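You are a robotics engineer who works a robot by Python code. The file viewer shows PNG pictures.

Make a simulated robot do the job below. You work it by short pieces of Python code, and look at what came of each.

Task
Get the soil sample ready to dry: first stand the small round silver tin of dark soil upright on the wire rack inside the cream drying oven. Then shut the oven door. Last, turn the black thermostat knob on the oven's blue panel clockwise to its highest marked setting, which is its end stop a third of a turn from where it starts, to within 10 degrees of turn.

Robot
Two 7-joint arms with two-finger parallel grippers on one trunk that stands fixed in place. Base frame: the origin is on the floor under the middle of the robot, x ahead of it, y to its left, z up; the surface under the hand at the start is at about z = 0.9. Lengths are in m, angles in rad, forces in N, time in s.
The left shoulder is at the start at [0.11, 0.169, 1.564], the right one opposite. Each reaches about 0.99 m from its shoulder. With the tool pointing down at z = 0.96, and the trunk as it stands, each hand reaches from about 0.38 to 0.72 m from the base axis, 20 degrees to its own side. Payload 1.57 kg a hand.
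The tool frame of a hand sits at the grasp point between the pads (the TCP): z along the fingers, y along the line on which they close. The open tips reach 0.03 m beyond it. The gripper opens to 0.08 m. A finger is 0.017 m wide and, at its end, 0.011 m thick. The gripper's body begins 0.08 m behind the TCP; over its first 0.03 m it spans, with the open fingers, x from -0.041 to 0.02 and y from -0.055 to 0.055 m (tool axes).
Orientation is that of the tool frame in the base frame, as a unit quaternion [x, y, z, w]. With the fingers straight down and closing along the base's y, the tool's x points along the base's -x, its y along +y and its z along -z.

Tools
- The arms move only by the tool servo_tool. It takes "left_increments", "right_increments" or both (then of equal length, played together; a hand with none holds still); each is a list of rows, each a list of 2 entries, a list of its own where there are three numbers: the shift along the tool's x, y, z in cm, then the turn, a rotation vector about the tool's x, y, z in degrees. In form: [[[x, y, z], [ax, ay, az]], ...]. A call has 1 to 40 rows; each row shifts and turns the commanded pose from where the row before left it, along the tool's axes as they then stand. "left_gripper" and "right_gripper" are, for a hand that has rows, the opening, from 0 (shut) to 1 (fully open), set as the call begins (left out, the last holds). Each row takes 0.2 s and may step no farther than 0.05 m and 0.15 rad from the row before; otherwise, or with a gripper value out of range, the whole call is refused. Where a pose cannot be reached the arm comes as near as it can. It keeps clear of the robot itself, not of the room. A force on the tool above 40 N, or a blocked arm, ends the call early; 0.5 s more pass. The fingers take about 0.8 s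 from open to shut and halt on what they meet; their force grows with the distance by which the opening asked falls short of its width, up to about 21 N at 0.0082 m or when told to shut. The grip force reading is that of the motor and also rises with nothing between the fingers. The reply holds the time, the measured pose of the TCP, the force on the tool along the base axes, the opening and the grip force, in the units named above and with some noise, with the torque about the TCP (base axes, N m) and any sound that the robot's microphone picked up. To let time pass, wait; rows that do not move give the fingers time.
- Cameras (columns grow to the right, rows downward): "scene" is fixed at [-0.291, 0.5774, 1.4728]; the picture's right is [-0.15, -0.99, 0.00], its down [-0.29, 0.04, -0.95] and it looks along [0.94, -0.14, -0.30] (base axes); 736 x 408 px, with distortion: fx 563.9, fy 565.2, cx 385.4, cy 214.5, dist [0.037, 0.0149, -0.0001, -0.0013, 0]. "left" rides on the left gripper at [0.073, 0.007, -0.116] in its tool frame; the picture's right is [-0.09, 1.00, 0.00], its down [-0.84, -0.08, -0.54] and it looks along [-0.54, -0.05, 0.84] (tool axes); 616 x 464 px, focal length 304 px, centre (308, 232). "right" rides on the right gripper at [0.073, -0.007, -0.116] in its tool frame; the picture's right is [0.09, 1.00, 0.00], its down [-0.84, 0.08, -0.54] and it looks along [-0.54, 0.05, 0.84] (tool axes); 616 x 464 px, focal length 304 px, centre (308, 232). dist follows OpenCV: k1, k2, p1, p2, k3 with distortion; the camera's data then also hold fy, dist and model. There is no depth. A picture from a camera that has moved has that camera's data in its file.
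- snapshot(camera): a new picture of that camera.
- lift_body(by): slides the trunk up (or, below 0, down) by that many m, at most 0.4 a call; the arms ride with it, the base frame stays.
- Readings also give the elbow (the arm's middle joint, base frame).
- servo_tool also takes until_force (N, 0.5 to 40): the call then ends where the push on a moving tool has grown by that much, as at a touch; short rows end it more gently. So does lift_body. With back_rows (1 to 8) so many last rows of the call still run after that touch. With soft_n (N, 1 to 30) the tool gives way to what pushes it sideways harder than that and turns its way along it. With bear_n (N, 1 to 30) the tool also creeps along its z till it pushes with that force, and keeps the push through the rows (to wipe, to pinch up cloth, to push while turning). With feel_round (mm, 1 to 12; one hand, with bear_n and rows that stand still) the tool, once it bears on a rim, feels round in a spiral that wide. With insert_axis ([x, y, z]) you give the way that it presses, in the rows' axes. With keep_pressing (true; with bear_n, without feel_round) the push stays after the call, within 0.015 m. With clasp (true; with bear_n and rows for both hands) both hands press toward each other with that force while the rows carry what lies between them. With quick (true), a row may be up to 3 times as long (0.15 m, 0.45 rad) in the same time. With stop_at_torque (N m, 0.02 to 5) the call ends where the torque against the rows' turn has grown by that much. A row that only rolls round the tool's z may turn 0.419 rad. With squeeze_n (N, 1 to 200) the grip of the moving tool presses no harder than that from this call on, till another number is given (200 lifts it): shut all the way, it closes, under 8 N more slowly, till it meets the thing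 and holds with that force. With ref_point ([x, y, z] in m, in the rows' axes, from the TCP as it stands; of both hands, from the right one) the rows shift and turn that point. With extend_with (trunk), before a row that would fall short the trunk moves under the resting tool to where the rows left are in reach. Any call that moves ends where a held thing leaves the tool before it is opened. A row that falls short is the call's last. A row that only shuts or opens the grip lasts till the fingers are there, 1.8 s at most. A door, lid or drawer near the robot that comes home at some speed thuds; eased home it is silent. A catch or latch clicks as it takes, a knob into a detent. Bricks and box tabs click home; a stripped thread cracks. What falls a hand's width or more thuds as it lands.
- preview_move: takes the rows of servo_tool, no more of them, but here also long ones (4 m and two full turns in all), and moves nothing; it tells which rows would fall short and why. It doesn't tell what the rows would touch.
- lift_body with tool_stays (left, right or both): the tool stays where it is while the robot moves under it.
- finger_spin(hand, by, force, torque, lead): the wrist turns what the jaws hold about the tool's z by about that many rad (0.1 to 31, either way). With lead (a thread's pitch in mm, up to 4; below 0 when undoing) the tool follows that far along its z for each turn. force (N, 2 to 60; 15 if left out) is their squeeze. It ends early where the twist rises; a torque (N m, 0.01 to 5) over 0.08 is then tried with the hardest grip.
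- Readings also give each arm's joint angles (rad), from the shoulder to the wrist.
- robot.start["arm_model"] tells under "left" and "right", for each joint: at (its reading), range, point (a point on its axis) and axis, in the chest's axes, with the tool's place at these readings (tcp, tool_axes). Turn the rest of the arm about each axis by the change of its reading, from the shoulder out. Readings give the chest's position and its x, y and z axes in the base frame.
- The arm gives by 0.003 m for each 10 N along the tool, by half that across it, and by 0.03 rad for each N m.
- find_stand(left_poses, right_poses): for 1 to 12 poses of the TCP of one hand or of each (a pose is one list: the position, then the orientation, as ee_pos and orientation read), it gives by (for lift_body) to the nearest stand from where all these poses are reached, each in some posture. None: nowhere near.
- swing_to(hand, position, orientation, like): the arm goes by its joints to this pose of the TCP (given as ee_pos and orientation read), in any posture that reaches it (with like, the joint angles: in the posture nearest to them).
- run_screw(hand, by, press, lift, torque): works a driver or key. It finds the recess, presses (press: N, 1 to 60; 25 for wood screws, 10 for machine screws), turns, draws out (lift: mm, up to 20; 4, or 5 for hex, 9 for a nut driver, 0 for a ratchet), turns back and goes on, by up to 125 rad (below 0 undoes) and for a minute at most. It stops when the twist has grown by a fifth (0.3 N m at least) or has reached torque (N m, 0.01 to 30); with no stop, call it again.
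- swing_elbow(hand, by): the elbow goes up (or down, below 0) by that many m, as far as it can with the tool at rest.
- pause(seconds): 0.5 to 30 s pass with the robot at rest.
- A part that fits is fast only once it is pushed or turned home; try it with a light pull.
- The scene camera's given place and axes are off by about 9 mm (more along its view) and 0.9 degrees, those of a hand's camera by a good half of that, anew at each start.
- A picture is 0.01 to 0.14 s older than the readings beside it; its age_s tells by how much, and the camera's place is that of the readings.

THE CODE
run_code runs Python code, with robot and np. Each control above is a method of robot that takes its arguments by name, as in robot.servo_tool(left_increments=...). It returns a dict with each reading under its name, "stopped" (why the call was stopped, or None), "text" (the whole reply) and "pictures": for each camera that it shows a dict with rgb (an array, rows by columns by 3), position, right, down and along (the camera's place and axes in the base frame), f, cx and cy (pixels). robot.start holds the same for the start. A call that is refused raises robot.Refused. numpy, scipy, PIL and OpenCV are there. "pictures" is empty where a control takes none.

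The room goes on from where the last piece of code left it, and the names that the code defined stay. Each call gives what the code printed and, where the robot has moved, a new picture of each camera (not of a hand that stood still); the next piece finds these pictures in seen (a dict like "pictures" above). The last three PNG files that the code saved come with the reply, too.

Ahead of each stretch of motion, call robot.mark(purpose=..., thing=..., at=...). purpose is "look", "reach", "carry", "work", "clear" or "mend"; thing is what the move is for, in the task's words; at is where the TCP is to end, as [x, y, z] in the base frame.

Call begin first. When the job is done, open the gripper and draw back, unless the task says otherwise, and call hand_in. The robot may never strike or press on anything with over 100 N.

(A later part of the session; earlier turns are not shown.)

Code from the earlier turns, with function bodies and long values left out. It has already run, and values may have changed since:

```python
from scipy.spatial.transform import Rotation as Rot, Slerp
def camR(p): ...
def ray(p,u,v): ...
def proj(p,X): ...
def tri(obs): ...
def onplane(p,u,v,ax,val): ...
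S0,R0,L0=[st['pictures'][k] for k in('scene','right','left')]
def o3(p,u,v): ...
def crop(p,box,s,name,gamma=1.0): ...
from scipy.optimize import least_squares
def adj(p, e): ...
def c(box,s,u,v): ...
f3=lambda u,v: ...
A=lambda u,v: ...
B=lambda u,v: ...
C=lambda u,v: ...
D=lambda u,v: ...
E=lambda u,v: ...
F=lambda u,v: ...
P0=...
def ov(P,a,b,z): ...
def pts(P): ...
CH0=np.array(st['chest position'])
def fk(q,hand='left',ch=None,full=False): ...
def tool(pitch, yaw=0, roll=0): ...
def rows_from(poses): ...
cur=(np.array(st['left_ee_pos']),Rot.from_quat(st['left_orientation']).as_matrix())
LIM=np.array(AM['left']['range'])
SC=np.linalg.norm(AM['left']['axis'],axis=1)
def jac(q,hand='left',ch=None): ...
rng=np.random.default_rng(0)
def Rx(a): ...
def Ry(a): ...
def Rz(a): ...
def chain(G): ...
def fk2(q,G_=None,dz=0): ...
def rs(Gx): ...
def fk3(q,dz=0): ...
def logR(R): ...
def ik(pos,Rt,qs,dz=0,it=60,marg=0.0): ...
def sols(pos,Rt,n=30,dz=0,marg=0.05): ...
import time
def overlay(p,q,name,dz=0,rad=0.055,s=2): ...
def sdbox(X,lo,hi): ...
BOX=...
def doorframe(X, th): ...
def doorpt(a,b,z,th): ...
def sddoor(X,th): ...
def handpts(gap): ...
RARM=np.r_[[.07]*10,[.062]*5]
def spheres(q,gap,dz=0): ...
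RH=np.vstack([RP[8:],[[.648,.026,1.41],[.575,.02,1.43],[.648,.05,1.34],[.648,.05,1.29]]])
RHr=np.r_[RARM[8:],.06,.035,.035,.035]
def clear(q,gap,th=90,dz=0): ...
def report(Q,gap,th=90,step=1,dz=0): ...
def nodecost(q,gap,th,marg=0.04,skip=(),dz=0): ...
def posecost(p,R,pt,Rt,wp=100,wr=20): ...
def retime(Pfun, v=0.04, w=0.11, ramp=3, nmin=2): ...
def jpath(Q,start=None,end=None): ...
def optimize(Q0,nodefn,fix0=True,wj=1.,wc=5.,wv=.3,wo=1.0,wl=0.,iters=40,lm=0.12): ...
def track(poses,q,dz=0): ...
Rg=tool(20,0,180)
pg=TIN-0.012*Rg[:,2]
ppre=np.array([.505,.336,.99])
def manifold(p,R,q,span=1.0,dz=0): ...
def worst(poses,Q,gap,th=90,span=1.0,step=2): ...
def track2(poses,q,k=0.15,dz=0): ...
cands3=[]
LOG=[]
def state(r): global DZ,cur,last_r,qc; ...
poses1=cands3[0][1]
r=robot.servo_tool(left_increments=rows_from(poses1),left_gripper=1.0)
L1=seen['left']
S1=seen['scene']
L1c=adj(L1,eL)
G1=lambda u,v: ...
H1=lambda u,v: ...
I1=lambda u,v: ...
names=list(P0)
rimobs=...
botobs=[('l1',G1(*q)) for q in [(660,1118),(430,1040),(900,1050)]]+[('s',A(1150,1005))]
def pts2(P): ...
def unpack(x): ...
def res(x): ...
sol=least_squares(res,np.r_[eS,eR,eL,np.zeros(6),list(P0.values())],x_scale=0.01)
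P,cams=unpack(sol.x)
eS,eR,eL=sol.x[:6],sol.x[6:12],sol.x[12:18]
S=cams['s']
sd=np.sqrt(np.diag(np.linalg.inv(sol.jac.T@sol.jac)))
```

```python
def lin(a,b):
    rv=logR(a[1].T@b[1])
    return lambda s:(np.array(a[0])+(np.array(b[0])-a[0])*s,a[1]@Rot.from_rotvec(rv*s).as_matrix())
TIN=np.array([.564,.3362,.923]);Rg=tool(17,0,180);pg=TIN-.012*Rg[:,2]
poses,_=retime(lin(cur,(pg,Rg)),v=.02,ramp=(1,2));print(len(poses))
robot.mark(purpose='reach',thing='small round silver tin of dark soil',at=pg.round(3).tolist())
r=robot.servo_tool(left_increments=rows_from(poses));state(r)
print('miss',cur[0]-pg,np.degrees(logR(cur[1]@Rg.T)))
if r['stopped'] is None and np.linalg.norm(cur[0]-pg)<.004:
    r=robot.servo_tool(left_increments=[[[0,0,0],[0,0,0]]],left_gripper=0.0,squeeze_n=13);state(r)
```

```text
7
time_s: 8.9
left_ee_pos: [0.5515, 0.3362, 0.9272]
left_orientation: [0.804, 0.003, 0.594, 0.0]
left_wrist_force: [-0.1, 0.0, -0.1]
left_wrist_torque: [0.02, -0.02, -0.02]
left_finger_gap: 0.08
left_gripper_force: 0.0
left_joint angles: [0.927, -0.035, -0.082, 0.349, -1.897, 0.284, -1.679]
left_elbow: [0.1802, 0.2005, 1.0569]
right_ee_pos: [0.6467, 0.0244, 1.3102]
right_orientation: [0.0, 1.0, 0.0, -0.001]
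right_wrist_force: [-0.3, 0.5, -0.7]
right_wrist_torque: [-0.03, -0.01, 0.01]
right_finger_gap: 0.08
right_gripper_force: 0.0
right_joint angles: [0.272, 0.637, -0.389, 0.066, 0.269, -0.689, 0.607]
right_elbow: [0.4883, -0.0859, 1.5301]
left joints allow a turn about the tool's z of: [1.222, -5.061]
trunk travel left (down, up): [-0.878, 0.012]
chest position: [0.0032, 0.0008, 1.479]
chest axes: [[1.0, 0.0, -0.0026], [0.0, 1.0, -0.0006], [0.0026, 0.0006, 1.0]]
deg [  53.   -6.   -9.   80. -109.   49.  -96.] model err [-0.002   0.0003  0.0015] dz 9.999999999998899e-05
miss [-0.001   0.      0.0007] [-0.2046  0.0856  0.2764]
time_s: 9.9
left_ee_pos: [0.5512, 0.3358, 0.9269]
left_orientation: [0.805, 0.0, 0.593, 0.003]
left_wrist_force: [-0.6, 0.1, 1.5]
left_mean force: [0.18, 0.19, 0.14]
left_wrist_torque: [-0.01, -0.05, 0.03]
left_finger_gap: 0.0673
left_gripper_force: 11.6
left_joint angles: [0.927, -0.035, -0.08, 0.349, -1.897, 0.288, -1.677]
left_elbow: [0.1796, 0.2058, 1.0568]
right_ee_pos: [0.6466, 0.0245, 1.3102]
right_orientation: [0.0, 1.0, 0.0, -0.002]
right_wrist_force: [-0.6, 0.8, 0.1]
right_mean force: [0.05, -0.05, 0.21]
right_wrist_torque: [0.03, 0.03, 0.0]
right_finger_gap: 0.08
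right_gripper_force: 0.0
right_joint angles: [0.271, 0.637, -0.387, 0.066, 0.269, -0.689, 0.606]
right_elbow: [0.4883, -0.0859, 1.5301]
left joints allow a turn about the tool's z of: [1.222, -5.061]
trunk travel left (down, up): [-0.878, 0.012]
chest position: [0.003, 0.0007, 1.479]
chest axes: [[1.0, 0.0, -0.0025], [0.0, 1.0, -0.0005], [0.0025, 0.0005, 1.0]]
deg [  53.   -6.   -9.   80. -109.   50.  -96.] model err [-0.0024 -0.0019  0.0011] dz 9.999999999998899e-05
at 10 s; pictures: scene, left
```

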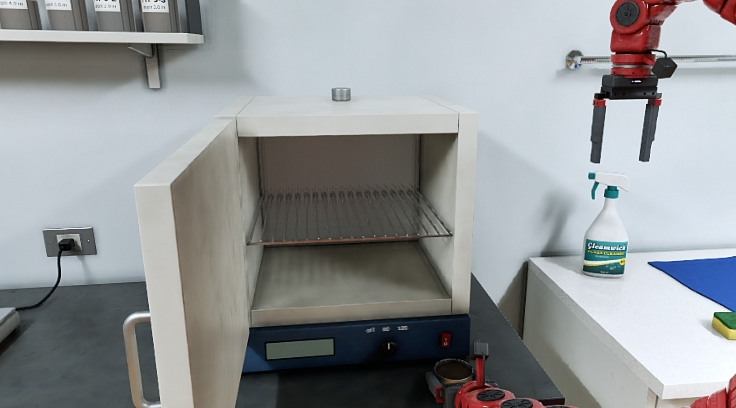

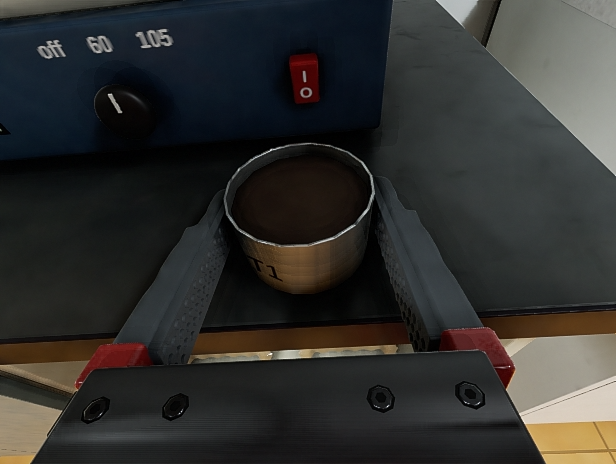

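```python
def bez(pts_,Ra,Rb=None):
    Pn=np.array(pts_,float);rv=np.zeros(3) if Rb is None else logR(Ra.T@Rb)
    def f(s):
        B_=Pn.copy()
        while len(B_)>1:B_=B_[:-1]*(1-s)+B_[1:]*s
        return B_[0],Ra@Rot.from_rotvec(rv*s).as_matrix()
    return f
grasp=cur;L2=seen['left']
pm=np.array([.605,.44,1.198]);pplace=np.array([.753,.45,1.178])
poses,_=retime(bez([cur[0],cur[0]+[0,0,.1],[.53,.42,1.2],pm],cur[1]),v=.03,ramp=(3,2));print(len(poses))
allp=poses+[(pplace+[0,0,.018],cur[1]),(pplace,cur[1])]
pv=robot.preview_move(left_increments=rows_from(allp))['text'];print(pv)
Qt=track2(allp,qc);worst(allp,Qt,.067,step=2)
if pv.startswith('every'):
    robot.mark(purpose='carry',thing='small round silver tin of dark soil',at=pplace.round(3).tolist())
    r=robot.servo_tool(left_increments=rows_from(poses));state(r)
```

```text
15
every row is in reach
0 [0.551 0.336 0.927] [  53.   -6.   -9.   80. -109.   50.  -96.] [('bench', 0.009), ('base', 0.07), ('floor', 0.085)]
2 [0.551 0.337 0.948] [  48.   -7.   -5.   86. -109.   47.  -88.] [('bench', 0.03), ('base', 0.07), ('floor', 0.085)]
4 [0.55  0.345 0.995] [  45.   -8.    1.  100. -114.   48.  -71.] [('base', 0.071), ('bench', 0.077), ('floor', 0.086)]
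6 [0.548 0.36  1.048] [  44.   -8.    9.  112. -117.   51.  -55.] [('wallR', 0.088), ('base', 0.088), ('floor', 0.089)]
8 [0.55 0.38 1.1 ] [  46.   -4.   16.  120. -117.   56.  -42.] [('wallR', 0.089), ('rack', 0.106), ('floor', 0.109)]
10 [0.557 0.403 1.149] [  48.    3.   22.  123. -115.   60.  -32.] [('rack', 0.089), ('wallR', 0.09), ('floor', 0.139)]
12 [0.581 0.43  1.191] [  46.   12.   27.  120. -113.   62.  -26.] [('rack', 0.073), ('wallR', 0.087), ('top', 0.155)]
14 [0.605 0.44  1.198] [  42.   17.   30.  114. -113.   60.  -25.] [('rack', 0.056), ('wallR', 0.083), ('top', 0.132)]
16 [0.753 0.45  1.178] [  24.   39.   22.   70. -120.   48.  -41.] [('rack', 0.013), ('top', 0.021), ('wallR', 0.075)]
time_s: 13.2
left_ee_pos: [0.6068, 0.4403, 1.1983]
left_orientation: [0.806, 0.002, 0.592, 0.002]
left_wrist_force: [0.3, -0.2, -1.5]
left_wrist_torque: [-0.01, 0.03, -0.02]
left_finger_gap: 0.0673
left_gripper_force: 11.6
left_joint angles: [0.962, 0.084, -0.145, 0.52, -2.456, 0.494, -0.742]
left_elbow: [0.2679, 0.3105, 1.1602]
right_ee_pos: [0.6478, 0.0262, 1.311]
right_orientation: [0.0, 1.0, -0.001, -0.002]
right_wrist_force: [-0.3, 0.4, 0.8]
right_wrist_torque: [0.0, 0.01, -0.03]
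right_finger_gap: 0.08
right_gripper_force: 0.0
right_joint angles: [0.272, 0.637, -0.389, 0.068, 0.271, -0.691, 0.607]
right_elbow: [0.4852, -0.0855, 1.5288]
left joints allow a turn about the tool's z of: [2.618, -4.014]
trunk travel left (down, up): [-0.878, 0.012]
chest position: [0.0057, 0.0021, 1.4784]
chest axes: [[1.0, 0.0, -0.003], [0.0, 1.0, -0.001], [0.003, 0.001, 1.0]]
deg [  55.   14.  -17.  119. -141.   85.  -43.] model err [-0.0046 -0.0014  0.0016] dz -0.000500000000000167
at 13 s; pictures: scene, left
```

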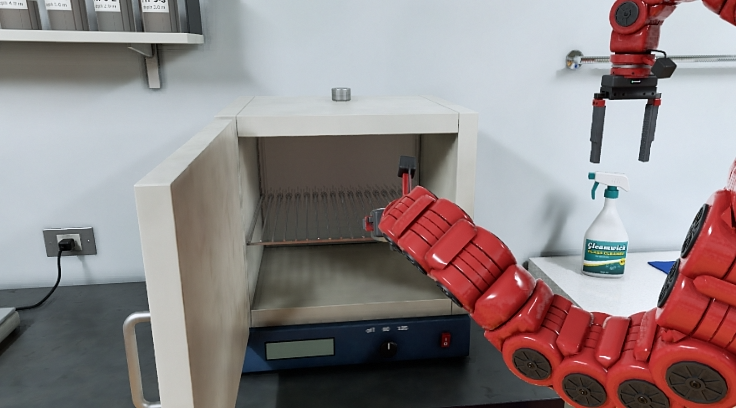

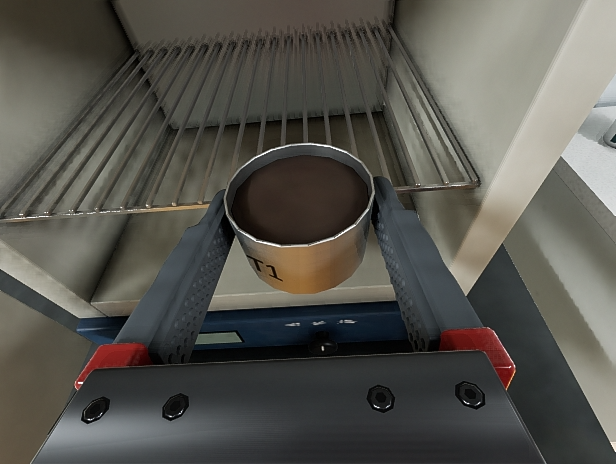

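```python
L3=adj(seen['left'],eL)
crop(L3,(380,130,520,230),9,'c1.png',0.8);crop(L3,(0,150,240,250),7,'c2.png',0.8)
for z in(1.142,1.147,1.152): print(z,onplane(L3,477,185,2,z),onplane(L3,420,189,2,z),onplane(L3,100,213,2,z),onplane(S,*F(508,1087),2,z),onplane(S,*f3(1050,720),2,z),onplane(cams['l'],*f3(1800,392),2,z))
print(tri([(L3,477,185),(S,*F(508,1087))]))
```

```text
1.142 [0.6828 0.3152 1.142 ] [0.6834 0.3565 1.142 ] [0.6849 0.6064 1.142 ] [0.6952 0.3124 1.142 ] [0.6939 0.5056 1.142 ] [0.6813 0.44   1.142 ]
1.147 [0.6776 0.3188 1.147 ] [0.6782 0.3588 1.147 ] [0.6797 0.601  1.147 ] [0.6808 0.3163 1.147 ] [0.6795 0.5067 1.147 ] [0.6796 0.4355 1.147 ]
1.152 [0.6725 0.3223 1.152 ] [0.673  0.3611 1.152 ] [0.6745 0.5955 1.152 ] [0.6664 0.3202 1.152 ] [0.6651 0.5077 1.152 ] [0.6779 0.431  1.152 ]
(array([0.6775, 0.318 , 1.1476]), [[1.4, -0.6], [-0.4, 0.3]])
at 13 s; pictures: c1.png, c2.png
```

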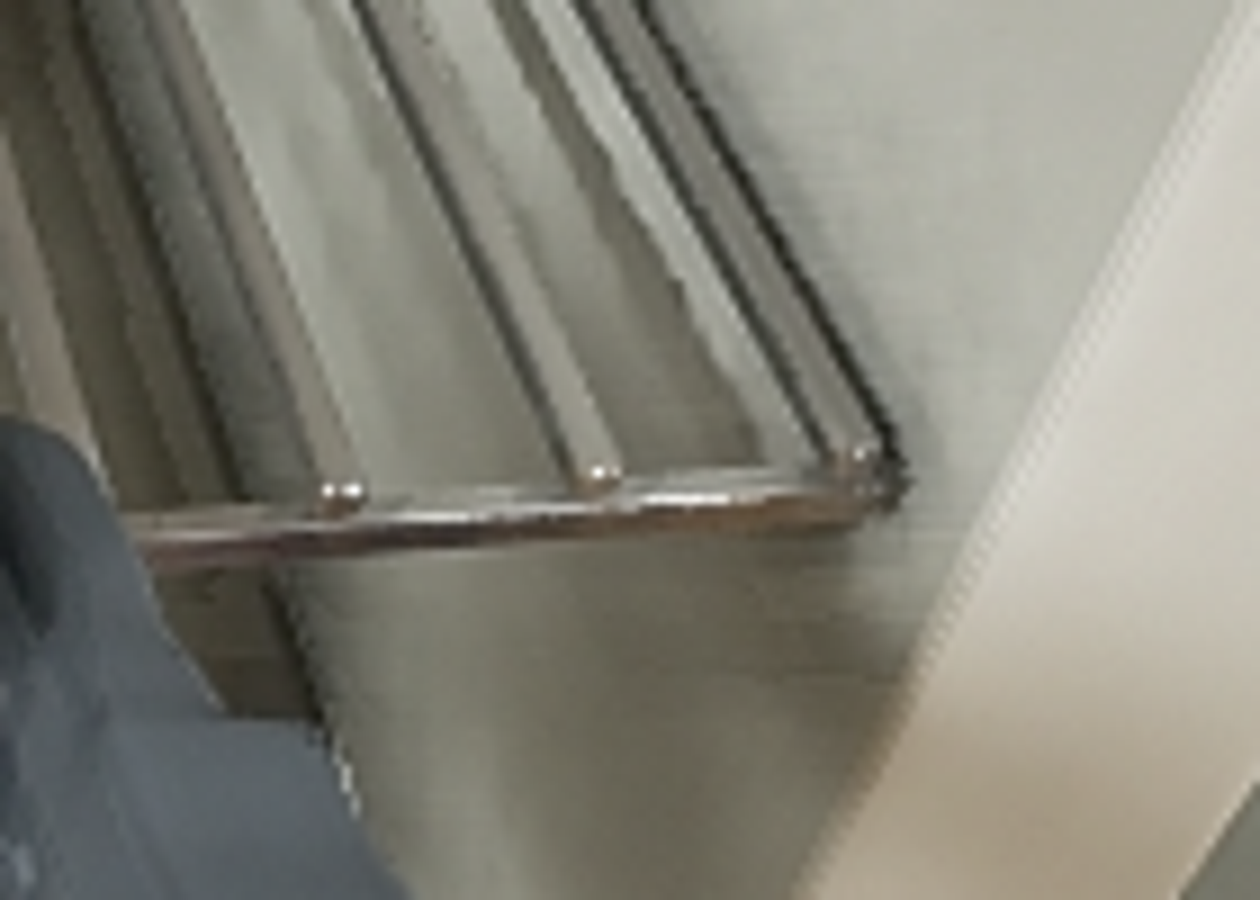

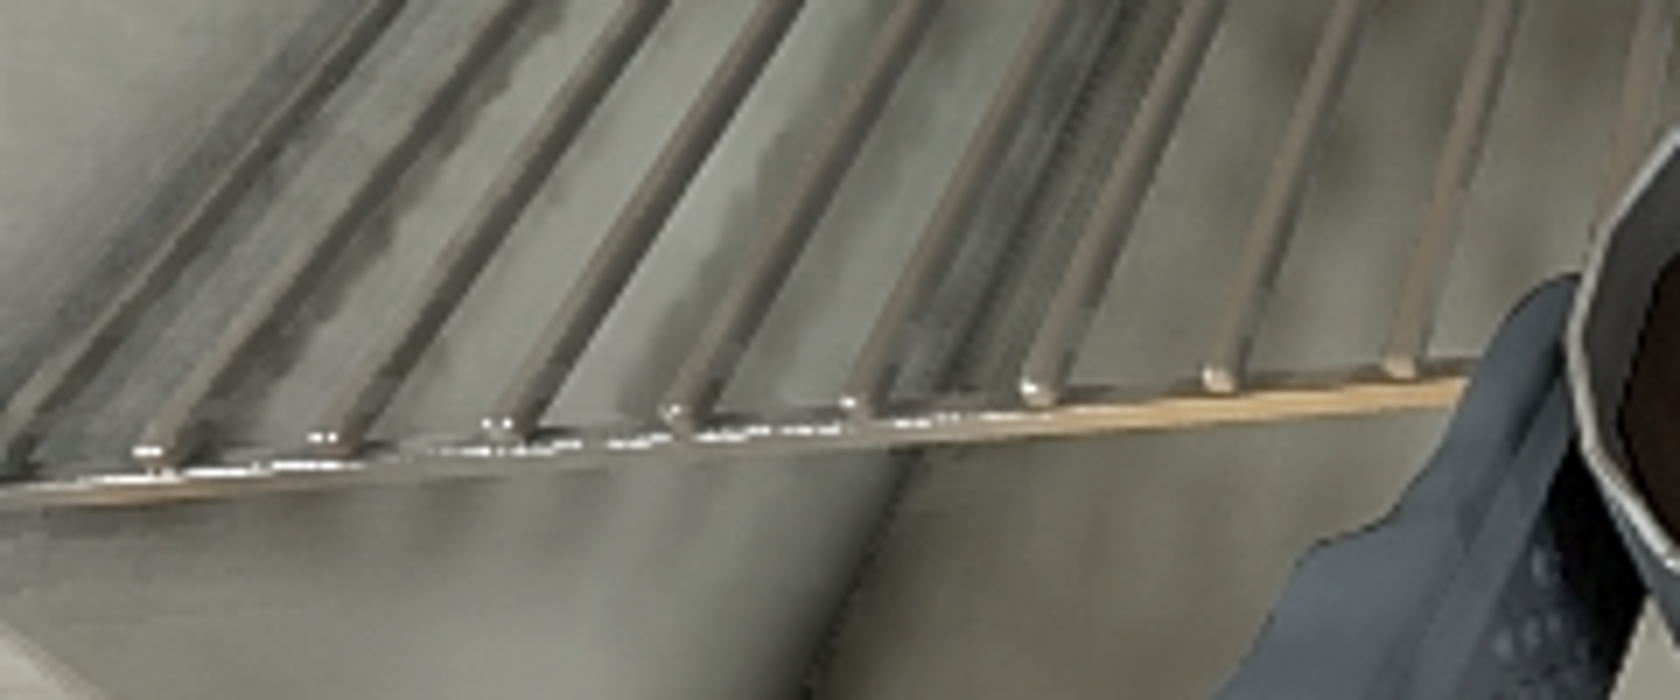

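```python
Rc_=grasp[1];pin=np.array([.753,.443,1.189])
poses,_=retime(bez([cur[0],[.74,.443,1.198],pin+[0,0,.008],pin],cur[1],Rc_),v=.026,ramp=(2,3));print(len(poses))
robot.mark(purpose='carry',thing='small round silver tin of dark soil',at=[.753,.443,1.179])
r=robot.servo_tool(left_increments=rows_from(poses));state(r)
if r['stopped'] is None:
    dn=[(cur[0]-[0,0,.002*k],cur[1]) for k in range(10)]
    r=robot.servo_tool(left_increments=rows_from(dn),until_force=2.5);state(r)
```

```text
10
time_s: 16.1
left_ee_pos: [0.75, 0.4406, 1.1892]
left_orientation: [0.805, 0.001, 0.593, 0.003]
left_wrist_force: [0.6, 0.7, -1.5]
left_wrist_torque: [-0.02, 0.04, -0.04]
left_finger_gap: 0.0673
left_gripper_force: 11.2
left_joint angles: [0.702, 0.215, -0.063, 0.349, -2.473, 0.339, -0.712]
left_elbow: [0.3571, 0.3438, 1.1976]
right_ee_pos: [0.6478, 0.0264, 1.3111]
right_orientation: [-0.001, 1.0, -0.001, -0.002]
right_wrist_force: [0.4, -0.1, 0.2]
right_wrist_torque: [-0.01, 0.03, -0.03]
right_finger_gap: 0.08
right_gripper_force: 0.0
right_joint angles: [0.272, 0.637, -0.387, 0.068, 0.272, -0.693, 0.609]
right_elbow: [0.4852, -0.0855, 1.5288]
left joints allow a turn about the tool's z of: [2.269, -3.84]
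trunk travel left (down, up): [-0.878, 0.012]
chest position: [0.0052, 0.0008, 1.4777]
chest axes: [[1.0, 0.0, -0.0033], [0.0, 1.0, -0.0011], [0.0033, 0.0011, 1.0]]
deg [  40.   37.   -7.   80. -142.   58.  -41.] model err [-0.0028  0.0008  0.003 ] dz -0.0012000000000000899
time_s: 18.2
left_ee_pos: [0.7527, 0.4434, 1.1789]
left_orientation: [0.805, 0.002, 0.594, 0.002]
left_wrist_force: [1.0, 1.2, -0.4]
left_wrist_torque: [0.0, -0.05, 0.03]
left_finger_gap: 0.0673
left_gripper_force: 11.1
left_joint angles: [0.696, 0.213, -0.059, 0.34, -2.447, 0.326, -0.744]
left_elbow: [0.3544, 0.3385, 1.19]
right_ee_pos: [0.6478, 0.0266, 1.311]
right_orientation: [-0.001, 1.0, -0.001, -0.002]
right_wrist_force: [0.3, 0.2, -0.2]
right_wrist_torque: [-0.02, 0.02, 0.01]
right_finger_gap: 0.08
right_gripper_force: 0.0
right_joint angles: [0.271, 0.637, -0.387, 0.068, 0.271, -0.693, 0.607]
right_elbow: [0.4852, -0.0855, 1.5288]
left joints allow a turn about the tool's z of: [2.269, -4.014]
trunk travel left (down, up): [-0.877, 0.013]
chest position: [0.0051, 0.0009, 1.4776]
chest axes: [[1.0, 0.0, -0.0032], [0.0, 1.0, -0.0011], [0.0032, 0.0011, 1.0]]
stopped in row 8 (left hand): the force on the tool changed by as much as was asked; the commanded pose now lies on the row's line, as far along as the tool got
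deg [  40.   37.   -7.   78. -140.   56.  -43.] model err [-0.0038 -0.003   0.0032] dz -0.0013000000000000789
at 18 s; pictures: scene, left
```

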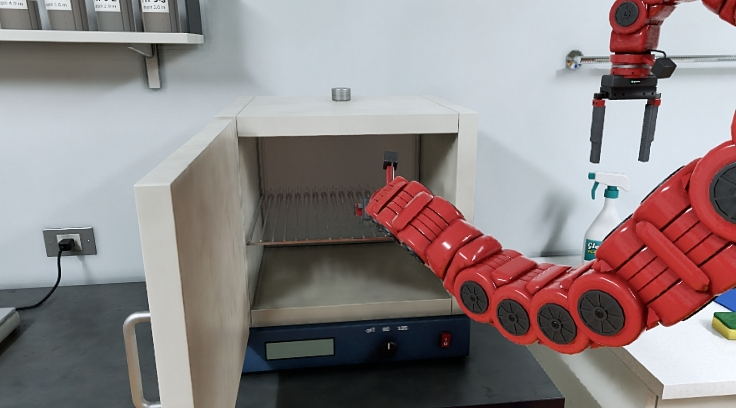

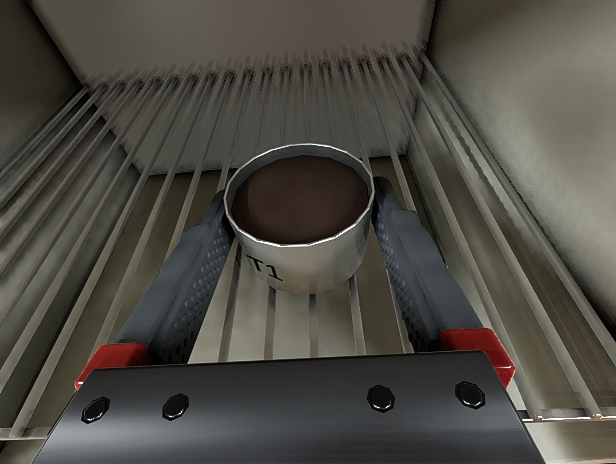

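```python
print('door top',[onplane(S,*E(*q),2,P['zt']-.002) for q in [(192,767),(487,758),(980,235),(835,232)]])
print('door top',[onplane(S,*E(*q),2,P['zt']) for q in [(192,767),(487,758),(980,235),(835,232)]])
print('door top',[onplane(S,*E(*q),2,P['zt']-.004) for q in [(192,767),(487,758),(980,235),(835,232)]])
for nm,pos,Rt in [('a',[.25,.75,1.3],tool(20,20,180)),('b',[.25,.75,1.3],tool(20,0,180)),('c',[.27,.75,1.35],tool(60,60,180)),('d',[.27,.75,1.35],tool(60,20,180)),('e',[.13,.66,1.3],tool(20,40,180)),('f',[.30,.47,1.3],tool(20,10,180)),('g',[.30,.47,1.3],tool(20,45,180)),('h',[.6,.34,1.3],tool(20,10,180))]:
    print(nm)
    for q in sols(pos,Rt,12):
        o=clear(q,0);print(np.degrees(q*SC).round(0),fk3(q)[2][9].round(2),round(o['door'][:15].min(),3))
```

```text
door top [array([0.1965, 0.7189, 1.3701]), array([0.1969, 0.6903, 1.3701]), array([0.6407, 0.6914, 1.3701]), array([0.6482, 0.72  , 1.3701])]
door top [array([0.1879, 0.7164, 1.3721]), array([0.1883, 0.6882, 1.3721]), array([0.6241, 0.6894, 1.3721]), array([0.6314, 0.7175, 1.3721])]
door top [array([0.2052, 0.7215, 1.3681]), array([0.2056, 0.6923, 1.3681]), array([0.6574, 0.6935, 1.3681]), array([0.665 , 0.7226, 1.3681])]
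a
[-118.  -51.  -67.  -52.  -70.  -92.  118.] [0.02 0.49 1.31] 0.018
[-116.  -51.  -64.  -54.  -71.  -92.  119.] [0.02 0.49 1.31] 0.018
[ 137.   48.  -58.   64.   33. -102.  119.] [0.05 0.49 1.3 ] 0.018
[ 64.  51.  65.  54. 109. -92. 119.] [0.02 0.49 1.31] 0.018
[ -32.  -50.   69.  -51. -152.  -96.  116.] [0.04 0.49 1.31] 0.018
[ 71.  51.  56.  61. -76.  91. -57.] [0.01 0.49 1.3 ] 0.018
b
[124. 105. -31. -29.  77. -91.  73.] [-0.    0.57  1.45] 0.031
[  86.   75.   27.   29.   82. -114.   99.] [0.02 0.56 1.35] 0.031
[ 126.  104.  -32.  -26. -103.   91. -105.] [-0.01  0.57  1.45] 0.031
[ 91.  74.  20.  33. -99. 112. -79.] [0.02 0.56 1.35] 0.031
[  74.  105.   43.  -23. -126.  107. -111.] [0.04 0.57 1.45] 0.031
c
d
[ 121.   92.  -45.   44.   28. -114.  141.] [0.08 0.55 1.47] 0.052
e
[ 126.   29.  -13.  124.   65. -113.  149.] [-0.02  0.41  1.22] 0.153
[104.  29.  68. 113. 121. -66. 147.] [-0.1   0.35  1.29] 0.153
[ 126.   29.  -15.  124. -117.  114.  -32.] [-0.01  0.41  1.22] 0.153
[103.  29.  69. 112. -58.  65. -34.] [-0.1   0.35  1.29] 0.153
f
g
h
at 18 s; pictures: none, as the robot has not moved
```

```python
HINGE=np.array([0.640,0.7205])
BOX['rack']=([.676,.3,1.143],[1.03,.7,1.152]);BOX['top']=([.667,.283,1.337],[1.03,.726,1.372])
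def sddoor(X,th):
    Y=doorframe(X,th);return np.minimum(sdbox(Y,[0,-.03,.991],[.445,0,1.372]),sdbox(Y,[.375,0,1.11],[.43,.042,1.245]))
TIPZ,TIPR=.019,.011
H0=handpts(0.);MARG=np.r_[[.045]*15,np.where(H0[:,2]>-.075,np.clip((.02-H0[:,2])*.2-.004,-.01,1),.025)]
def pushres(q,th,a,z,wa=100,dz=0):
    X,r,p,R=spheres(q,0.,dz);tip=p+TIPZ*R[:,2];Y=doorframe(tip[None],th)[0]
    d=np.min([sdbox(X,*b) for k,b in BOX.items()],axis=0)-r
    dr=(np.linalg.norm(X[:,None]-(RH+[0,0,dz])[None],axis=2)-RHr).min(1)-r
    return np.r_[wa*(Y[0]-a),100*(Y[1]-TIPR),wa*(Y[2]-z),40*np.maximum(0,MARG-(sddoor(X,th)-r)),30*np.maximum(0,np.minimum(MARG,.03)-d),30*np.maximum(0,.03-dr),10*np.maximum(0,0.24-np.hypot(X[5:15,0],X[5:15,1])),
      8*np.maximum(0,np.abs((q-LIM.mean(1))*SC)-((LIM[:,1]-LIM[:,0])/2*SC-.2))],p,R
t0=time.time()
for a,z in((.40,1.05),(.40,1.30),(.33,1.345),(.25,1.345),(.42,1.02)):
  for th in(90,67,45):
    out=[]
    for k in range(6):
        qs=np.radians([rng.uniform(40,130),rng.uniform(10,100),rng.uniform(-50,50),rng.uniform(0,120),rng.uniform(-150,-50),rng.uniform(40,110),-50])/SC
        s_=least_squares(lambda q:np.r_[pushres(q,th,a,z)[0],.01*(q-qs)*SC],qs,x_scale=1/SC,max_nfev=40)
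        out.append((s_.cost,s_.x))
    out.sort(key=lambda o:o[0])
    for c_,q in out[:2]:
        R=fk3(q)[1];print(a,z,th,round(c_,3),np.degrees(q*SC).round(0),'yaw %.0f pitch %.0f'%(np.degrees(np.arctan2(R[1,2],R[0,2])),-np.degrees(np.arcsin(R[2,2]))))
print(time.time()-t0)
```

```text
0.4 1.05 90 0.068 [ 102.   69.    5.   -2. -115.   90.  -38.] yaw 5 pitch 25
0.4 1.05 90 0.068 [ 102.   69.    5.   -2. -115.   90.  -38.] yaw 5 pitch 25
0.4 1.05 67 0.0 [110.  19.   3.  35. -75. 105. -49.] yaw 17 pitch -19
0.4 1.05 67 0.0 [  88.   84.   12.  -26. -141.  106.    1.] yaw -37 pitch 31
0.4 1.05 45 0.0 [ 61.  13.  48.  63. -59. 106. -50.] yaw -27 pitch 14
0.4 1.05 45 0.0 [  51.   89.   41.  -42. -153.  106.  -45.] yaw -59 pitch 26
0.4 1.3 90 0.0 [ 117.  100.  -16.  -14. -112.  106.  -34.] yaw -8 pitch 22
0.4 1.3 90 0.0 [ 124.   85.  -21.    1. -103.  106.   -6.] yaw -4 pitch 9
0.4 1.3 67 0.0 [101.  18.  12.  84. -52.  92. -39.] yaw 4 pitch -25
0.4 1.3 67 0.0 [ 94.  42.  43.  99. -60. 106. -52.] yaw -2 pitch 24
0.4 1.3 45 0.0 [ 85.  15.  11.  82. -45. 106. -46.] yaw -26 pitch -30
0.4 1.3 45 0.0 [ 82.  32.  40. 101. -46. 106. -50.] yaw -28 pitch 12
0.33 1.345 90 0.012 [ 122.  100.  -41.   23. -132.  106.  -24.] yaw -0 pitch 50
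0.33 1.345 90 0.254 [  63.   60.   61.   97. -103.  106.  -15.] yaw 44 pitch 44
0.33 1.345 67 0.0 [ 103.   41.   -2.   80.  -77.  106. -109.] yaw -9 pitch -4
0.33 1.345 67 0.0 [ 95.  44.  10.  70. -66. 106. -68.] yaw -13 pitch -8
0.33 1.345 45 0.0 [ 91.  24.   5. 110. -72.  93. -49.] yaw -11 pitch -6
0.33 1.345 45 0.0 [ 96.  28.  -6. 118. -85. 106. -50.] yaw -9 pitch 5
0.25 1.345 90 0.004 [ 108.  100.  -39.   29. -145.  106.   20.] yaw 8 pitch 58
0.25 1.345 90 0.241 [  49.   62.   61.   89. -114.  106.  -15.] yaw 42 pitch 44
0.25 1.345 67 0.0 [ 79.  56.  23.  68. -79. 106.   9.] yaw -11 pitch 12
0.25 1.345 67 0.0 [ 111.   49.  -31.   65. -105.  106.   12.] yaw -10 pitch 1
0.25 1.345 45 0.0 [ 79.  26.  22. 125. -91.  73. -42.] yaw 8 pitch 5
0.25 1.345 45 0.0 [ 88.  41.  -7. 101. -97. 106. -50.] yaw -10 pitch 12
0.42 1.02 90 0.002 [ 102.   69.    4.   -1. -123.   87.  -12.] yaw 5 pitch 33
0.42 1.02 90 0.002 [ 104.   66.    5.   -2. -116.   87.  -28.] yaw 9 pitch 27
0.42 1.02 67 0.0 [ 67.  17.  44.  25. -47. 104. -59.] yaw 8 pitch -1
0.42 1.02 67 0.0 [109.  20.   8.  36. -78. 106. -50.] yaw 16 pitch -11
0.42 1.02 45 0.0 [ 54.  13.  58.  70. -66. 106. -41.] yaw -36 pitch 30
0.42 1.02 45 0.0 [ 61.  13.  53.  81. -72. 106. -50.] yaw -35 pitch 34
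14.010692119598389
at 18 s; pictures: none, as the robot has not moved
```

```python
pout=np.array([.635,.446,1.20])
qout,e=ik(pout,cur[1],qc)
ths=np.r_[95,np.linspace(87,0,13)];NT=13;NP=len(ths)
def plan_door(a,z,Qinit=None,j4min=35,iters=100):
    def nf(i,q):
        if i<NT:
            X,r,p,R=spheres(q,0. if i>3 else .08)
            d=np.min([sdbox(X,*b) for k,b in BOX.items()],axis=0)-r
            mg=np.r_[[.05]*15,[.035]*(len(X)-15)]
            res_=np.r_[40*np.maximum(0,mg-(sddoor(X,90)-r)),30*np.maximum(0,.035-d),10*np.maximum(0,0.24-np.hypot(X[5:15,0],X[5:15,1])),8*np.maximum(0,np.abs((q-LIM.mean(1))*SC)-((LIM[:,1]-LIM[:,0])/2*SC-.2))]
        else:
            th=ths[i-NT];res_,p,R=pushres(q,th,a,z)
            if th>90:
                X,r,p,R=spheres(q,0.);res_=np.r_[res_,40*np.maximum(0,np.r_[[.045]*15,[.022]*(len(X)-15)]-(sddoor(X,90)-r))]
            if i==NT+NP-1: res_=np.r_[res_,1.0*(R[:,2]-tool(20)[:,2]),1.0*R[2,1]]
        return np.r_[res_,2*max(0,np.radians(j4min)-4*q[3])],p,R
    if Qinit is None:
        key=[qout*SC,np.radians([80,20,10,125,-110,90,-40]),np.radians([115,35,20,115,-90,95,-35]),np.radians([120,70,10,45,-95,106,-50]),np.radians([94,42,43,99,-60,106,-52]),np.radians([82,32,40,101,-46,106,-50]),np.radians([50,30,0,120,-130,80,-40])]
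        ki=[0,4,8,NT,NT+4,NT+7,NT+NP-1];Qinit=np.array([np.interp(np.arange(NT+NP),ki,np.array(key)[:,j]) for j in range(7)]).T/SC
    return optimize(Qinit,nf,wj=1,wc=8,wl=.3,wo=1.2,iters=iters,lm=.06)
t0=time.time();plans={}
for a,z in((.415,1.29),(.415,1.06)):
    Qd,f=plan_door(a,z);plans[a,z]=Qd;print(a,z,f,time.time()-t0);report(Qd,0.,np.r_[[90]*NT,np.minimum(ths,90)])
```

```text
0.415 1.29 4.245207299233138 3.3535873889923096
0 [0.635 0.446 1.2  ] yaw -0 pitch 17 [  49.   21.   -3.  110. -134.   74.  -37.] [('rack', 15, 0.037), ('top', 37, 0.103)]
1 [0.56  0.48  1.204] yaw -2 pitch 15 [  62.   18.   -0.  113. -119.   82.  -35.] [('rack', 15, 0.096), ('door', 13, 0.141)]
2 [0.484 0.51  1.209] yaw -3 pitch 14 [  75.   17.    3.  113. -106.   89.  -32.] [('door', 13, 0.109), ('rack', 15, 0.169)]
3 [0.408 0.537 1.216] yaw -2 pitch 12 [ 87.  18.   6. 110. -95.  95. -29.] [('door', 13, 0.085), ('rack', 15, 0.245)]
4 [0.334 0.562 1.223] yaw 1 pitch 11 [ 97.  21.   9. 105. -86.  99. -26.] [('door', 14, 0.068), ('right', 1, 0.298)]
5 [0.265 0.587 1.231] yaw 4 pitch 9 [105.  25.  12.  98. -80. 103. -24.] [('door', 37, 0.058), ('right', 1, 0.298)]
6 [0.205 0.613 1.239] yaw 8 pitch 8 [110.  30.  15.  89. -76. 105. -21.] [('door', 15, 0.061), ('right', 1, 0.298)]
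7 [0.159 0.642 1.249] yaw 12 pitch 7 [113.  36.  17.  80. -75. 106. -19.] [('door', 15, 0.034), ('right', 1, 0.298)]
8 [0.132 0.677 1.258] yaw 16 pitch 6 [112.  42.  18.  70. -76. 104. -17.] [('door', 20, 0.033), ('right', 1, 0.298)]
9 [0.129 0.715 1.267] yaw 18 pitch 5 [109.  47.  19.  61. -78. 101. -15.] [('door', 20, 0.034), ('right', 1, 0.298)]
10 [0.144 0.749 1.276] yaw 20 pitch 4 [105.  52.  19.  53. -80.  97. -13.] [('door', 20, 0.036), ('right', 1, 0.298)]
11 [0.168 0.774 1.283] yaw 21 pitch 3 [101.  55.  19.  48. -81.  94. -11.] [('door', 15, 0.035), ('right', 1, 0.298)]
12 [0.192 0.78  1.288] yaw 20 pitch 3 [ 98.  56.  19.  47. -81.  92.  -9.] [('door', 15, 0.036), ('right', 1, 0.298)]
13 [0.208 0.762 1.291] yaw 16 pitch 1 [ 97.  54.  20.  50. -79.  94.  -7.] [('door', 22, 0.025), ('right', 1, 0.298)]
14 [0.207 0.708 1.29 ] yaw 10 pitch 0 [ 99.  48.  21.  59. -72. 100.  -6.] [('door', 21, -0.001), ('right', 1, 0.298)]
15 [0.211 0.656 1.29 ] yaw 4 pitch -0 [100.  42.  23.  68. -66. 104.  -5.] [('door', 20, -0.001), ('right', 1, 0.298)]
16 [0.222 0.606 1.29 ] yaw -1 pitch 0 [101.  36.  24.  79. -61. 105.  -5.] [('door', 20, -0.002), ('right', 1, 0.298)]
17 [0.24  0.559 1.29 ] yaw -5 pitch 1 [102.  31.  24.  89. -58. 106.  -4.] [('door', 20, -0.003), ('right', 1, 0.298)]
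18 [0.264 0.513 1.291] yaw -10 pitch 2 [101.  26.  25.  99. -55. 105.  -5.] [('door', 20, -0.003), ('right', 1, 0.298)]
19 [0.293 0.471 1.291] yaw -15 pitch 4 [ 99.  23.  24. 109. -55. 104.  -5.] [('door', 20, -0.003), ('right', 1, 0.298)]
20 [0.329 0.433 1.292] yaw -19 pitch 6 [ 96.  20.  23. 118. -56. 101.  -5.] [('door', 20, -0.003), ('right', 1, 0.298)]
21 [0.368 0.4   1.293] yaw -22 pitch 8 [ 90.  18.  22. 125. -60.  98.  -6.] [('door', 20, -0.003), ('top', 15, 0.273)]
22 [0.412 0.371 1.293] yaw -25 pitch 11 [ 82.  18.  22. 131. -66.  94.  -6.] [('door', 20, -0.002), ('wallR', 15, 0.228)]
23 [0.459 0.347 1.294] yaw -25 pitch 13 [ 72.  18.  22. 135. -74.  90.  -6.] [('door', 20, -0.001), ('wallR', 15, 0.178)]
24 [0.509 0.329 1.295] yaw -24 pitch 15 [ 62.  20.  22. 137. -84.  86.  -6.] [('door', 15, -0.001), ('wallR', 15, 0.127)]
25 [0.56  0.317 1.295] yaw -20 pitch 17 [ 51.  22.  24. 137. -97.  82.  -7.] [('door', 15, -0.002), ('wallR', 15, 0.076)]
26 [0.611 0.31  1.296] yaw -14 pitch 18 [  40.   24.   27.  135. -110.   79.   -7.] [('door', 15, -0.002), ('wallR', 15, 0.024)]
0.415 1.06 4.717205395815226 7.911413669586182
0 [0.635 0.446 1.2  ] yaw -0 pitch 17 [  49.   21.   -3.  110. -134.   74.  -37.] [('rack', 15, 0.037), ('top', 37, 0.103)]
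1 [0.559 0.48  1.179] yaw -1 pitch 19 [  61.   17.   -0.  112. -122.   82.  -36.] [('rack', 15, 0.089), ('door', 13, 0.143)]
2 [0.482 0.511 1.159] yaw -1 pitch 20 [  74.   15.    3.  112. -112.   89.  -34.] [('door', 13, 0.113), ('rack', 20, 0.164)]
3 [0.405 0.539 1.141] yaw 0 pitch 21 [  85.   14.    7.  109. -104.   95.  -33.] [('door', 14, 0.091), ('bench', 15, 0.236)]
4 [0.331 0.565 1.125] yaw 3 pitch 22 [ 95.  16.  11. 104. -98.  99. -33.] [('door', 37, 0.071), ('bench', 15, 0.257)]
5 [0.262 0.59  1.111] yaw 7 pitch 23 [102.  19.  14.  96. -95. 102. -32.] [('door', 37, 0.05), ('bench', 15, 0.294)]
6 [0.202 0.616 1.098] yaw 12 pitch 24 [106.  23.  17.  88. -94. 103. -31.] [('door', 15, 0.057), ('right', 1, 0.298)]
7 [0.157 0.645 1.088] yaw 16 pitch 24 [108.  28.  19.  77. -95. 101. -31.] [('door', 15, 0.033), ('right', 1, 0.298)]
8 [0.132 0.681 1.08 ] yaw 21 pitch 24 [107.  33.  20.  67. -97.  98. -30.] [('door', 20, 0.033), ('right', 1, 0.298)]
9 [0.13  0.718 1.075] yaw 24 pitch 24 [104.  38.  19.  56. -99.  92. -30.] [('door', 20, 0.035), ('right', 1, 0.298)]
10 [0.145 0.751 1.071] yaw 27 pitch 24 [ 100.   43.   19.   46. -100.   87.  -29.] [('door', 20, 0.039), ('right', 1, 0.298)]
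11 [0.168 0.774 1.068] yaw 28 pitch 23 [  96.   47.   19.   39. -101.   82.  -29.] [('door', 20, 0.045), ('right', 1, 0.298)]
12 [0.192 0.78  1.068] yaw 26 pitch 23 [ 92.  48.  20.  34. -99.  81. -28.] [('door', 21, 0.034), ('right', 1, 0.298)]
13 [0.209 0.761 1.067] yaw 22 pitch 22 [ 89.  47.  23.  34. -96.  84. -29.] [('door', 22, 0.022), ('right', 1, 0.298)]
14 [0.208 0.707 1.066] yaw 14 pitch 20 [ 88.  41.  29.  40. -89.  94. -29.] [('door', 21, -0.001), ('right', 1, 0.298)]
15 [0.212 0.656 1.066] yaw 7 pitch 19 [ 86.  35.  34.  47. -83. 100. -30.] [('door', 20, -0.001), ('right', 1, 0.298)]
16 [0.223 0.606 1.066] yaw -0 pitch 20 [ 83.  28.  39.  56. -76. 104. -32.] [('door', 20, -0.002), ('right', 1, 0.298)]
17 [0.241 0.559 1.067] yaw -7 pitch 21 [ 81.  22.  44.  64. -71. 106. -33.] [('door', 20, -0.003), ('bench', 15, 0.284)]
18 [0.265 0.515 1.067] yaw -15 pitch 22 [ 77.  18.  47.  72. -67. 106. -35.] [('door', 20, -0.004), ('bench', 15, 0.263)]
19 [0.296 0.473 1.067] yaw -23 pitch 23 [ 73.  14.  48.  79. -66. 106. -37.] [('door', 20, -0.004), ('bench', 15, 0.239)]
20 [0.331 0.436 1.068] yaw -30 pitch 24 [ 68.  12.  47.  84. -66. 104. -39.] [('door', 20, -0.003), ('bench', 15, 0.213)]
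21 [0.372 0.402 1.068] yaw -35 pitch 24 [ 62.  11.  46.  89. -68. 102. -40.] [('door', 20, -0.003), ('bench', 15, 0.186)]
22 [0.416 0.374 1.068] yaw -38 pitch 25 [ 56.  10.  43.  93. -71.  97. -42.] [('door', 20, -0.001), ('bench', 15, 0.163)]
23 [0.463 0.35  1.068] yaw -38 pitch 26 [ 50.  10.  40.  96. -76.  91. -44.] [('door', 15, -0.001), ('bench', 15, 0.148)]
24 [0.512 0.331 1.068] yaw -35 pitch 26 [ 43.  10.  36.  98. -83.  83. -46.] [('door', 15, -0.002), ('wallR', 15, 0.127)]
25 [0.562 0.319 1.068] yaw -30 pitch 26 [ 36.  10.  33.  98. -91.  73. -49.] [('door', 15, -0.002), ('wallR', 15, 0.075)]
26 [0.613 0.312 1.068] yaw -23 pitch 25 [  28.   11.   29.   97. -101.   62.  -51.] [('door', 15, -0.003), ('wallR', 15, 0.023)]
at 18 s; pictures: none, as the robot has not moved
```

```python
thl=np.r_[[90]*NT,np.minimum(ths,90)]
def worstarm(poses,Q,th,span=1.5,step=1):
    for i in range(0,len(poses),step):
        ms=manifold(*poses[i],Q[i],span);d=[(sddoor(fk3(q)[2][:14],th[i])-RARM[:14]).min() for q in ms];xm=min(fk3(q)[2][:,0].min() for q in ms)
        print(i,poses[i][0].round(3),np.degrees(Q[i]*SC).round(0),'door',round(d[0],3),round(min(d),3),'xmin',round(xm,2),'j3 span',np.degrees(2*np.array([min(q[2] for q in ms),max(q[2] for q in ms)])).round(0))
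for k,Qd in plans.items():
    ps_=[fk3(q)[:2] for q in Qd];print(k,robot.preview_move(left_increments=rows_from([cur]+ps_))['text'])
    worstarm(ps_,Qd,thl,step=2)
```

```text
(0.415, 1.29) every row is in reach
0 [0.635 0.446 1.2  ] [  49.   21.   -3.  110. -134.   74.  -37.] door 0.182 0.182 xmin 0.11 j3 span [-47.  58.]
2 [0.484 0.51  1.209] [  75.   17.    3.  113. -106.   89.  -32.] door 0.109 0.109 xmin 0.06 j3 span [-49.  61.]
4 [0.334 0.562 1.223] [ 97.  21.   9. 105. -86.  99. -26.] door 0.087 0.087 xmin -0.01 j3 span [-20.  66.]
6 [0.205 0.613 1.239] [110.  30.  15.  89. -76. 105. -21.] door 0.165 0.165 xmin -0.07 j3 span [-13.  70.]
8 [0.132 0.677 1.258] [112.  42.  18.  70. -76. 104. -17.] door 0.216 0.216 xmin -0.12 j3 span [-31.  71.]
10 [0.144 0.749 1.276] [105.  52.  19.  53. -80.  97. -13.] door 0.191 0.191 xmin -0.1 j3 span [-35.  67.]
12 [0.192 0.78  1.288] [ 98.  56.  19.  47. -81.  92.  -9.] door 0.143 0.143 xmin -0.06 j3 span [-41.  63.]
14 [0.207 0.708 1.29 ] [ 99.  48.  21.  59. -72. 100.  -6.] door 0.14 0.14 xmin -0.06 j3 span [-40.  71.]
16 [0.222 0.606 1.29 ] [101.  36.  24.  79. -61. 105.  -5.] door 0.148 0.148 xmin -0.06 j3 span [-14.  72.]
18 [0.264 0.513 1.291] [101.  26.  25.  99. -55. 105.  -5.] door 0.148 0.148 xmin -0.05 j3 span [-1. 72.]
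20 [0.329 0.433 1.292] [ 96.  20.  23. 118. -56. 101.  -5.] door 0.148 0.148 xmin -0.03 j3 span [-2. 72.]
22 [0.412 0.371 1.293] [ 82.  18.  22. 131. -66.  94.  -6.] door 0.155 0.155 xmin 0.0 j3 span [-9. 72.]
24 [0.509 0.329 1.295] [ 62.  20.  22. 137. -84.  86.  -6.] door 0.157 0.157 xmin 0.06 j3 span [-19.  72.]
26 [0.611 0.31  1.296] [  40.   24.   27.  135. -110.   79.   -7.] door 0.157 0.157 xmin 0.11 j3 span [-32.  72.]
(0.415, 1.06) every row is in reach
0 [0.635 0.446 1.2  ] [  49.   21.   -3.  110. -134.   74.  -37.] door 0.182 0.182 xmin 0.11 j3 span [-47.  58.]
2 [0.482 0.511 1.159] [  74.   15.    3.  112. -112.   89.  -34.] door 0.113 0.113 xmin 0.06 j3 span [-53.  61.]
4 [0.331 0.565 1.125] [ 95.  16.  11. 104. -98.  99. -33.] door 0.089 0.089 xmin -0.0 j3 span [-19.  66.]
6 [0.202 0.616 1.098] [106.  23.  17.  88. -94. 103. -31.] door 0.156 0.156 xmin -0.05 j3 span [-13.  68.]
8 [0.132 0.681 1.08 ] [107.  33.  20.  67. -97.  98. -30.] door 0.197 0.197 xmin -0.09 j3 span [-33.  67.]
10 [0.145 0.751 1.071] [ 100.   43.   19.   46. -100.   87.  -29.] door 0.166 0.166 xmin -0.06 j3 span [-35.  58.]
12 [0.192 0.78  1.068] [ 92.  48.  20.  34. -99.  81. -28.] door 0.118 0.118 xmin -0.03 j3 span [-34.  47.]
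14 [0.208 0.707 1.066] [ 88.  41.  29.  40. -89.  94. -29.] door 0.124 0.124 xmin -0.04 j3 span [-28.  58.]
16 [0.223 0.606 1.066] [ 83.  28.  39.  56. -76. 104. -32.] door 0.134 0.134 xmin -0.04 j3 span [-9. 72.]
18 [0.265 0.515 1.067] [ 77.  18.  47.  72. -67. 106. -35.] door 0.122 0.122 xmin -0.01 j3 span [20. 72.]
20 [0.331 0.436 1.068] [ 68.  12.  47.  84. -66. 104. -39.] door 0.119 0.119 xmin 0.01 j3 span [24. 72.]
22 [0.416 0.374 1.068] [ 56.  10.  43.  93. -71.  97. -42.] door 0.116 0.116 xmin 0.05 j3 span [10. 72.]
24 [0.512 0.331 1.068] [ 43.  10.  36.  98. -83.  83. -46.] door 0.107 0.107 xmin 0.08 j3 span [-18.  72.]
26 [0.613 0.312 1.068] [  28.   11.   29.   97. -101.   62.  -51.] door 0.108 0.108 xmin 0.11 j3 span [-28.  72.]
at 18 s; pictures: scene
```

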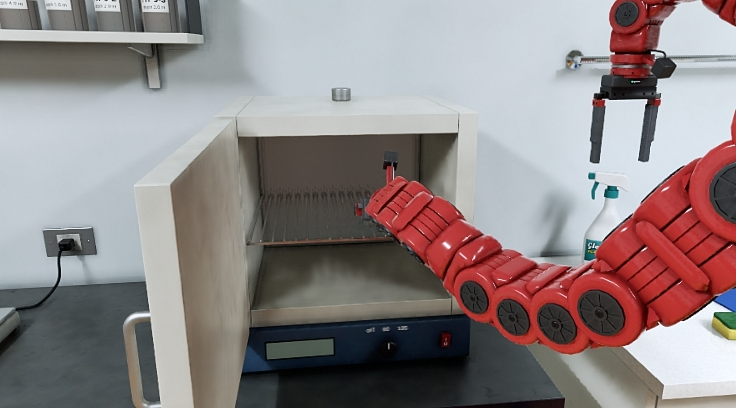

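```python
pout=np.array([.635,.4435,1.192])
poses,_=retime(bez([cur[0],cur[0]+[-.04,0,.008],pout],cur[1]),v=.03,ramp=(2,1));print(len(poses))
robot.mark(purpose='clear',thing='small round silver tin of dark soil',at=pout.tolist())
z0=[[0,0,0],[0,0,0]]
r=robot.servo_tool(left_increments=[z0],left_gripper=1.0);print(r['left_finger_gap'],r['left_wrist_force'],r['time_s'])
if r['left_finger_gap']>.078:
    r=robot.servo_tool(left_increments=rows_from(poses))
state(r)
```

```text
7
0.0803 [-0.8, 0.3, 0.2] 18.9
time_s: 20.5
left_ee_pos: [0.6339, 0.4444, 1.1925]
left_orientation: [0.805, 0.001, 0.593, 0.001]
left_wrist_force: [-0.8, 0.2, 0.2]
left_wrist_torque: [-0.02, 0.04, 0.01]
left_finger_gap: 0.0803
left_gripper_force: 0.0
left_joint angles: [0.855, 0.112, -0.033, 0.485, -2.346, 0.433, -0.658]
left_elbow: [0.2692, 0.3327, 1.1571]
right_ee_pos: [0.6475, 0.0262, 1.3112]
right_orientation: [-0.001, 1.0, -0.001, -0.002]
right_wrist_force: [1.2, 0.3, 0.7]
right_wrist_torque: [0.0, 0.02, -0.02]
right_finger_gap: 0.08
right_gripper_force: 0.1
right_joint angles: [0.267, 0.639, -0.386, 0.066, 0.271, -0.691, 0.606]
right_elbow: [0.4852, -0.0855, 1.5288]
left joints allow a turn about the tool's z of: [2.443, -4.014]
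trunk travel left (down, up): [-0.877, 0.013]
chest position: [0.0039, 0.0026, 1.4773]
chest axes: [[1.0, -0.0001, -0.0026], [0.0001, 1.0, -0.0009], [0.0026, 0.0009, 1.0]]
deg [  49.   19.   -4.  111. -134.   74.  -38.] model err [-0.0031 -0.0018  0.0015] dz -0.0016000000000000458
at 20 s; pictures: scene, left
```

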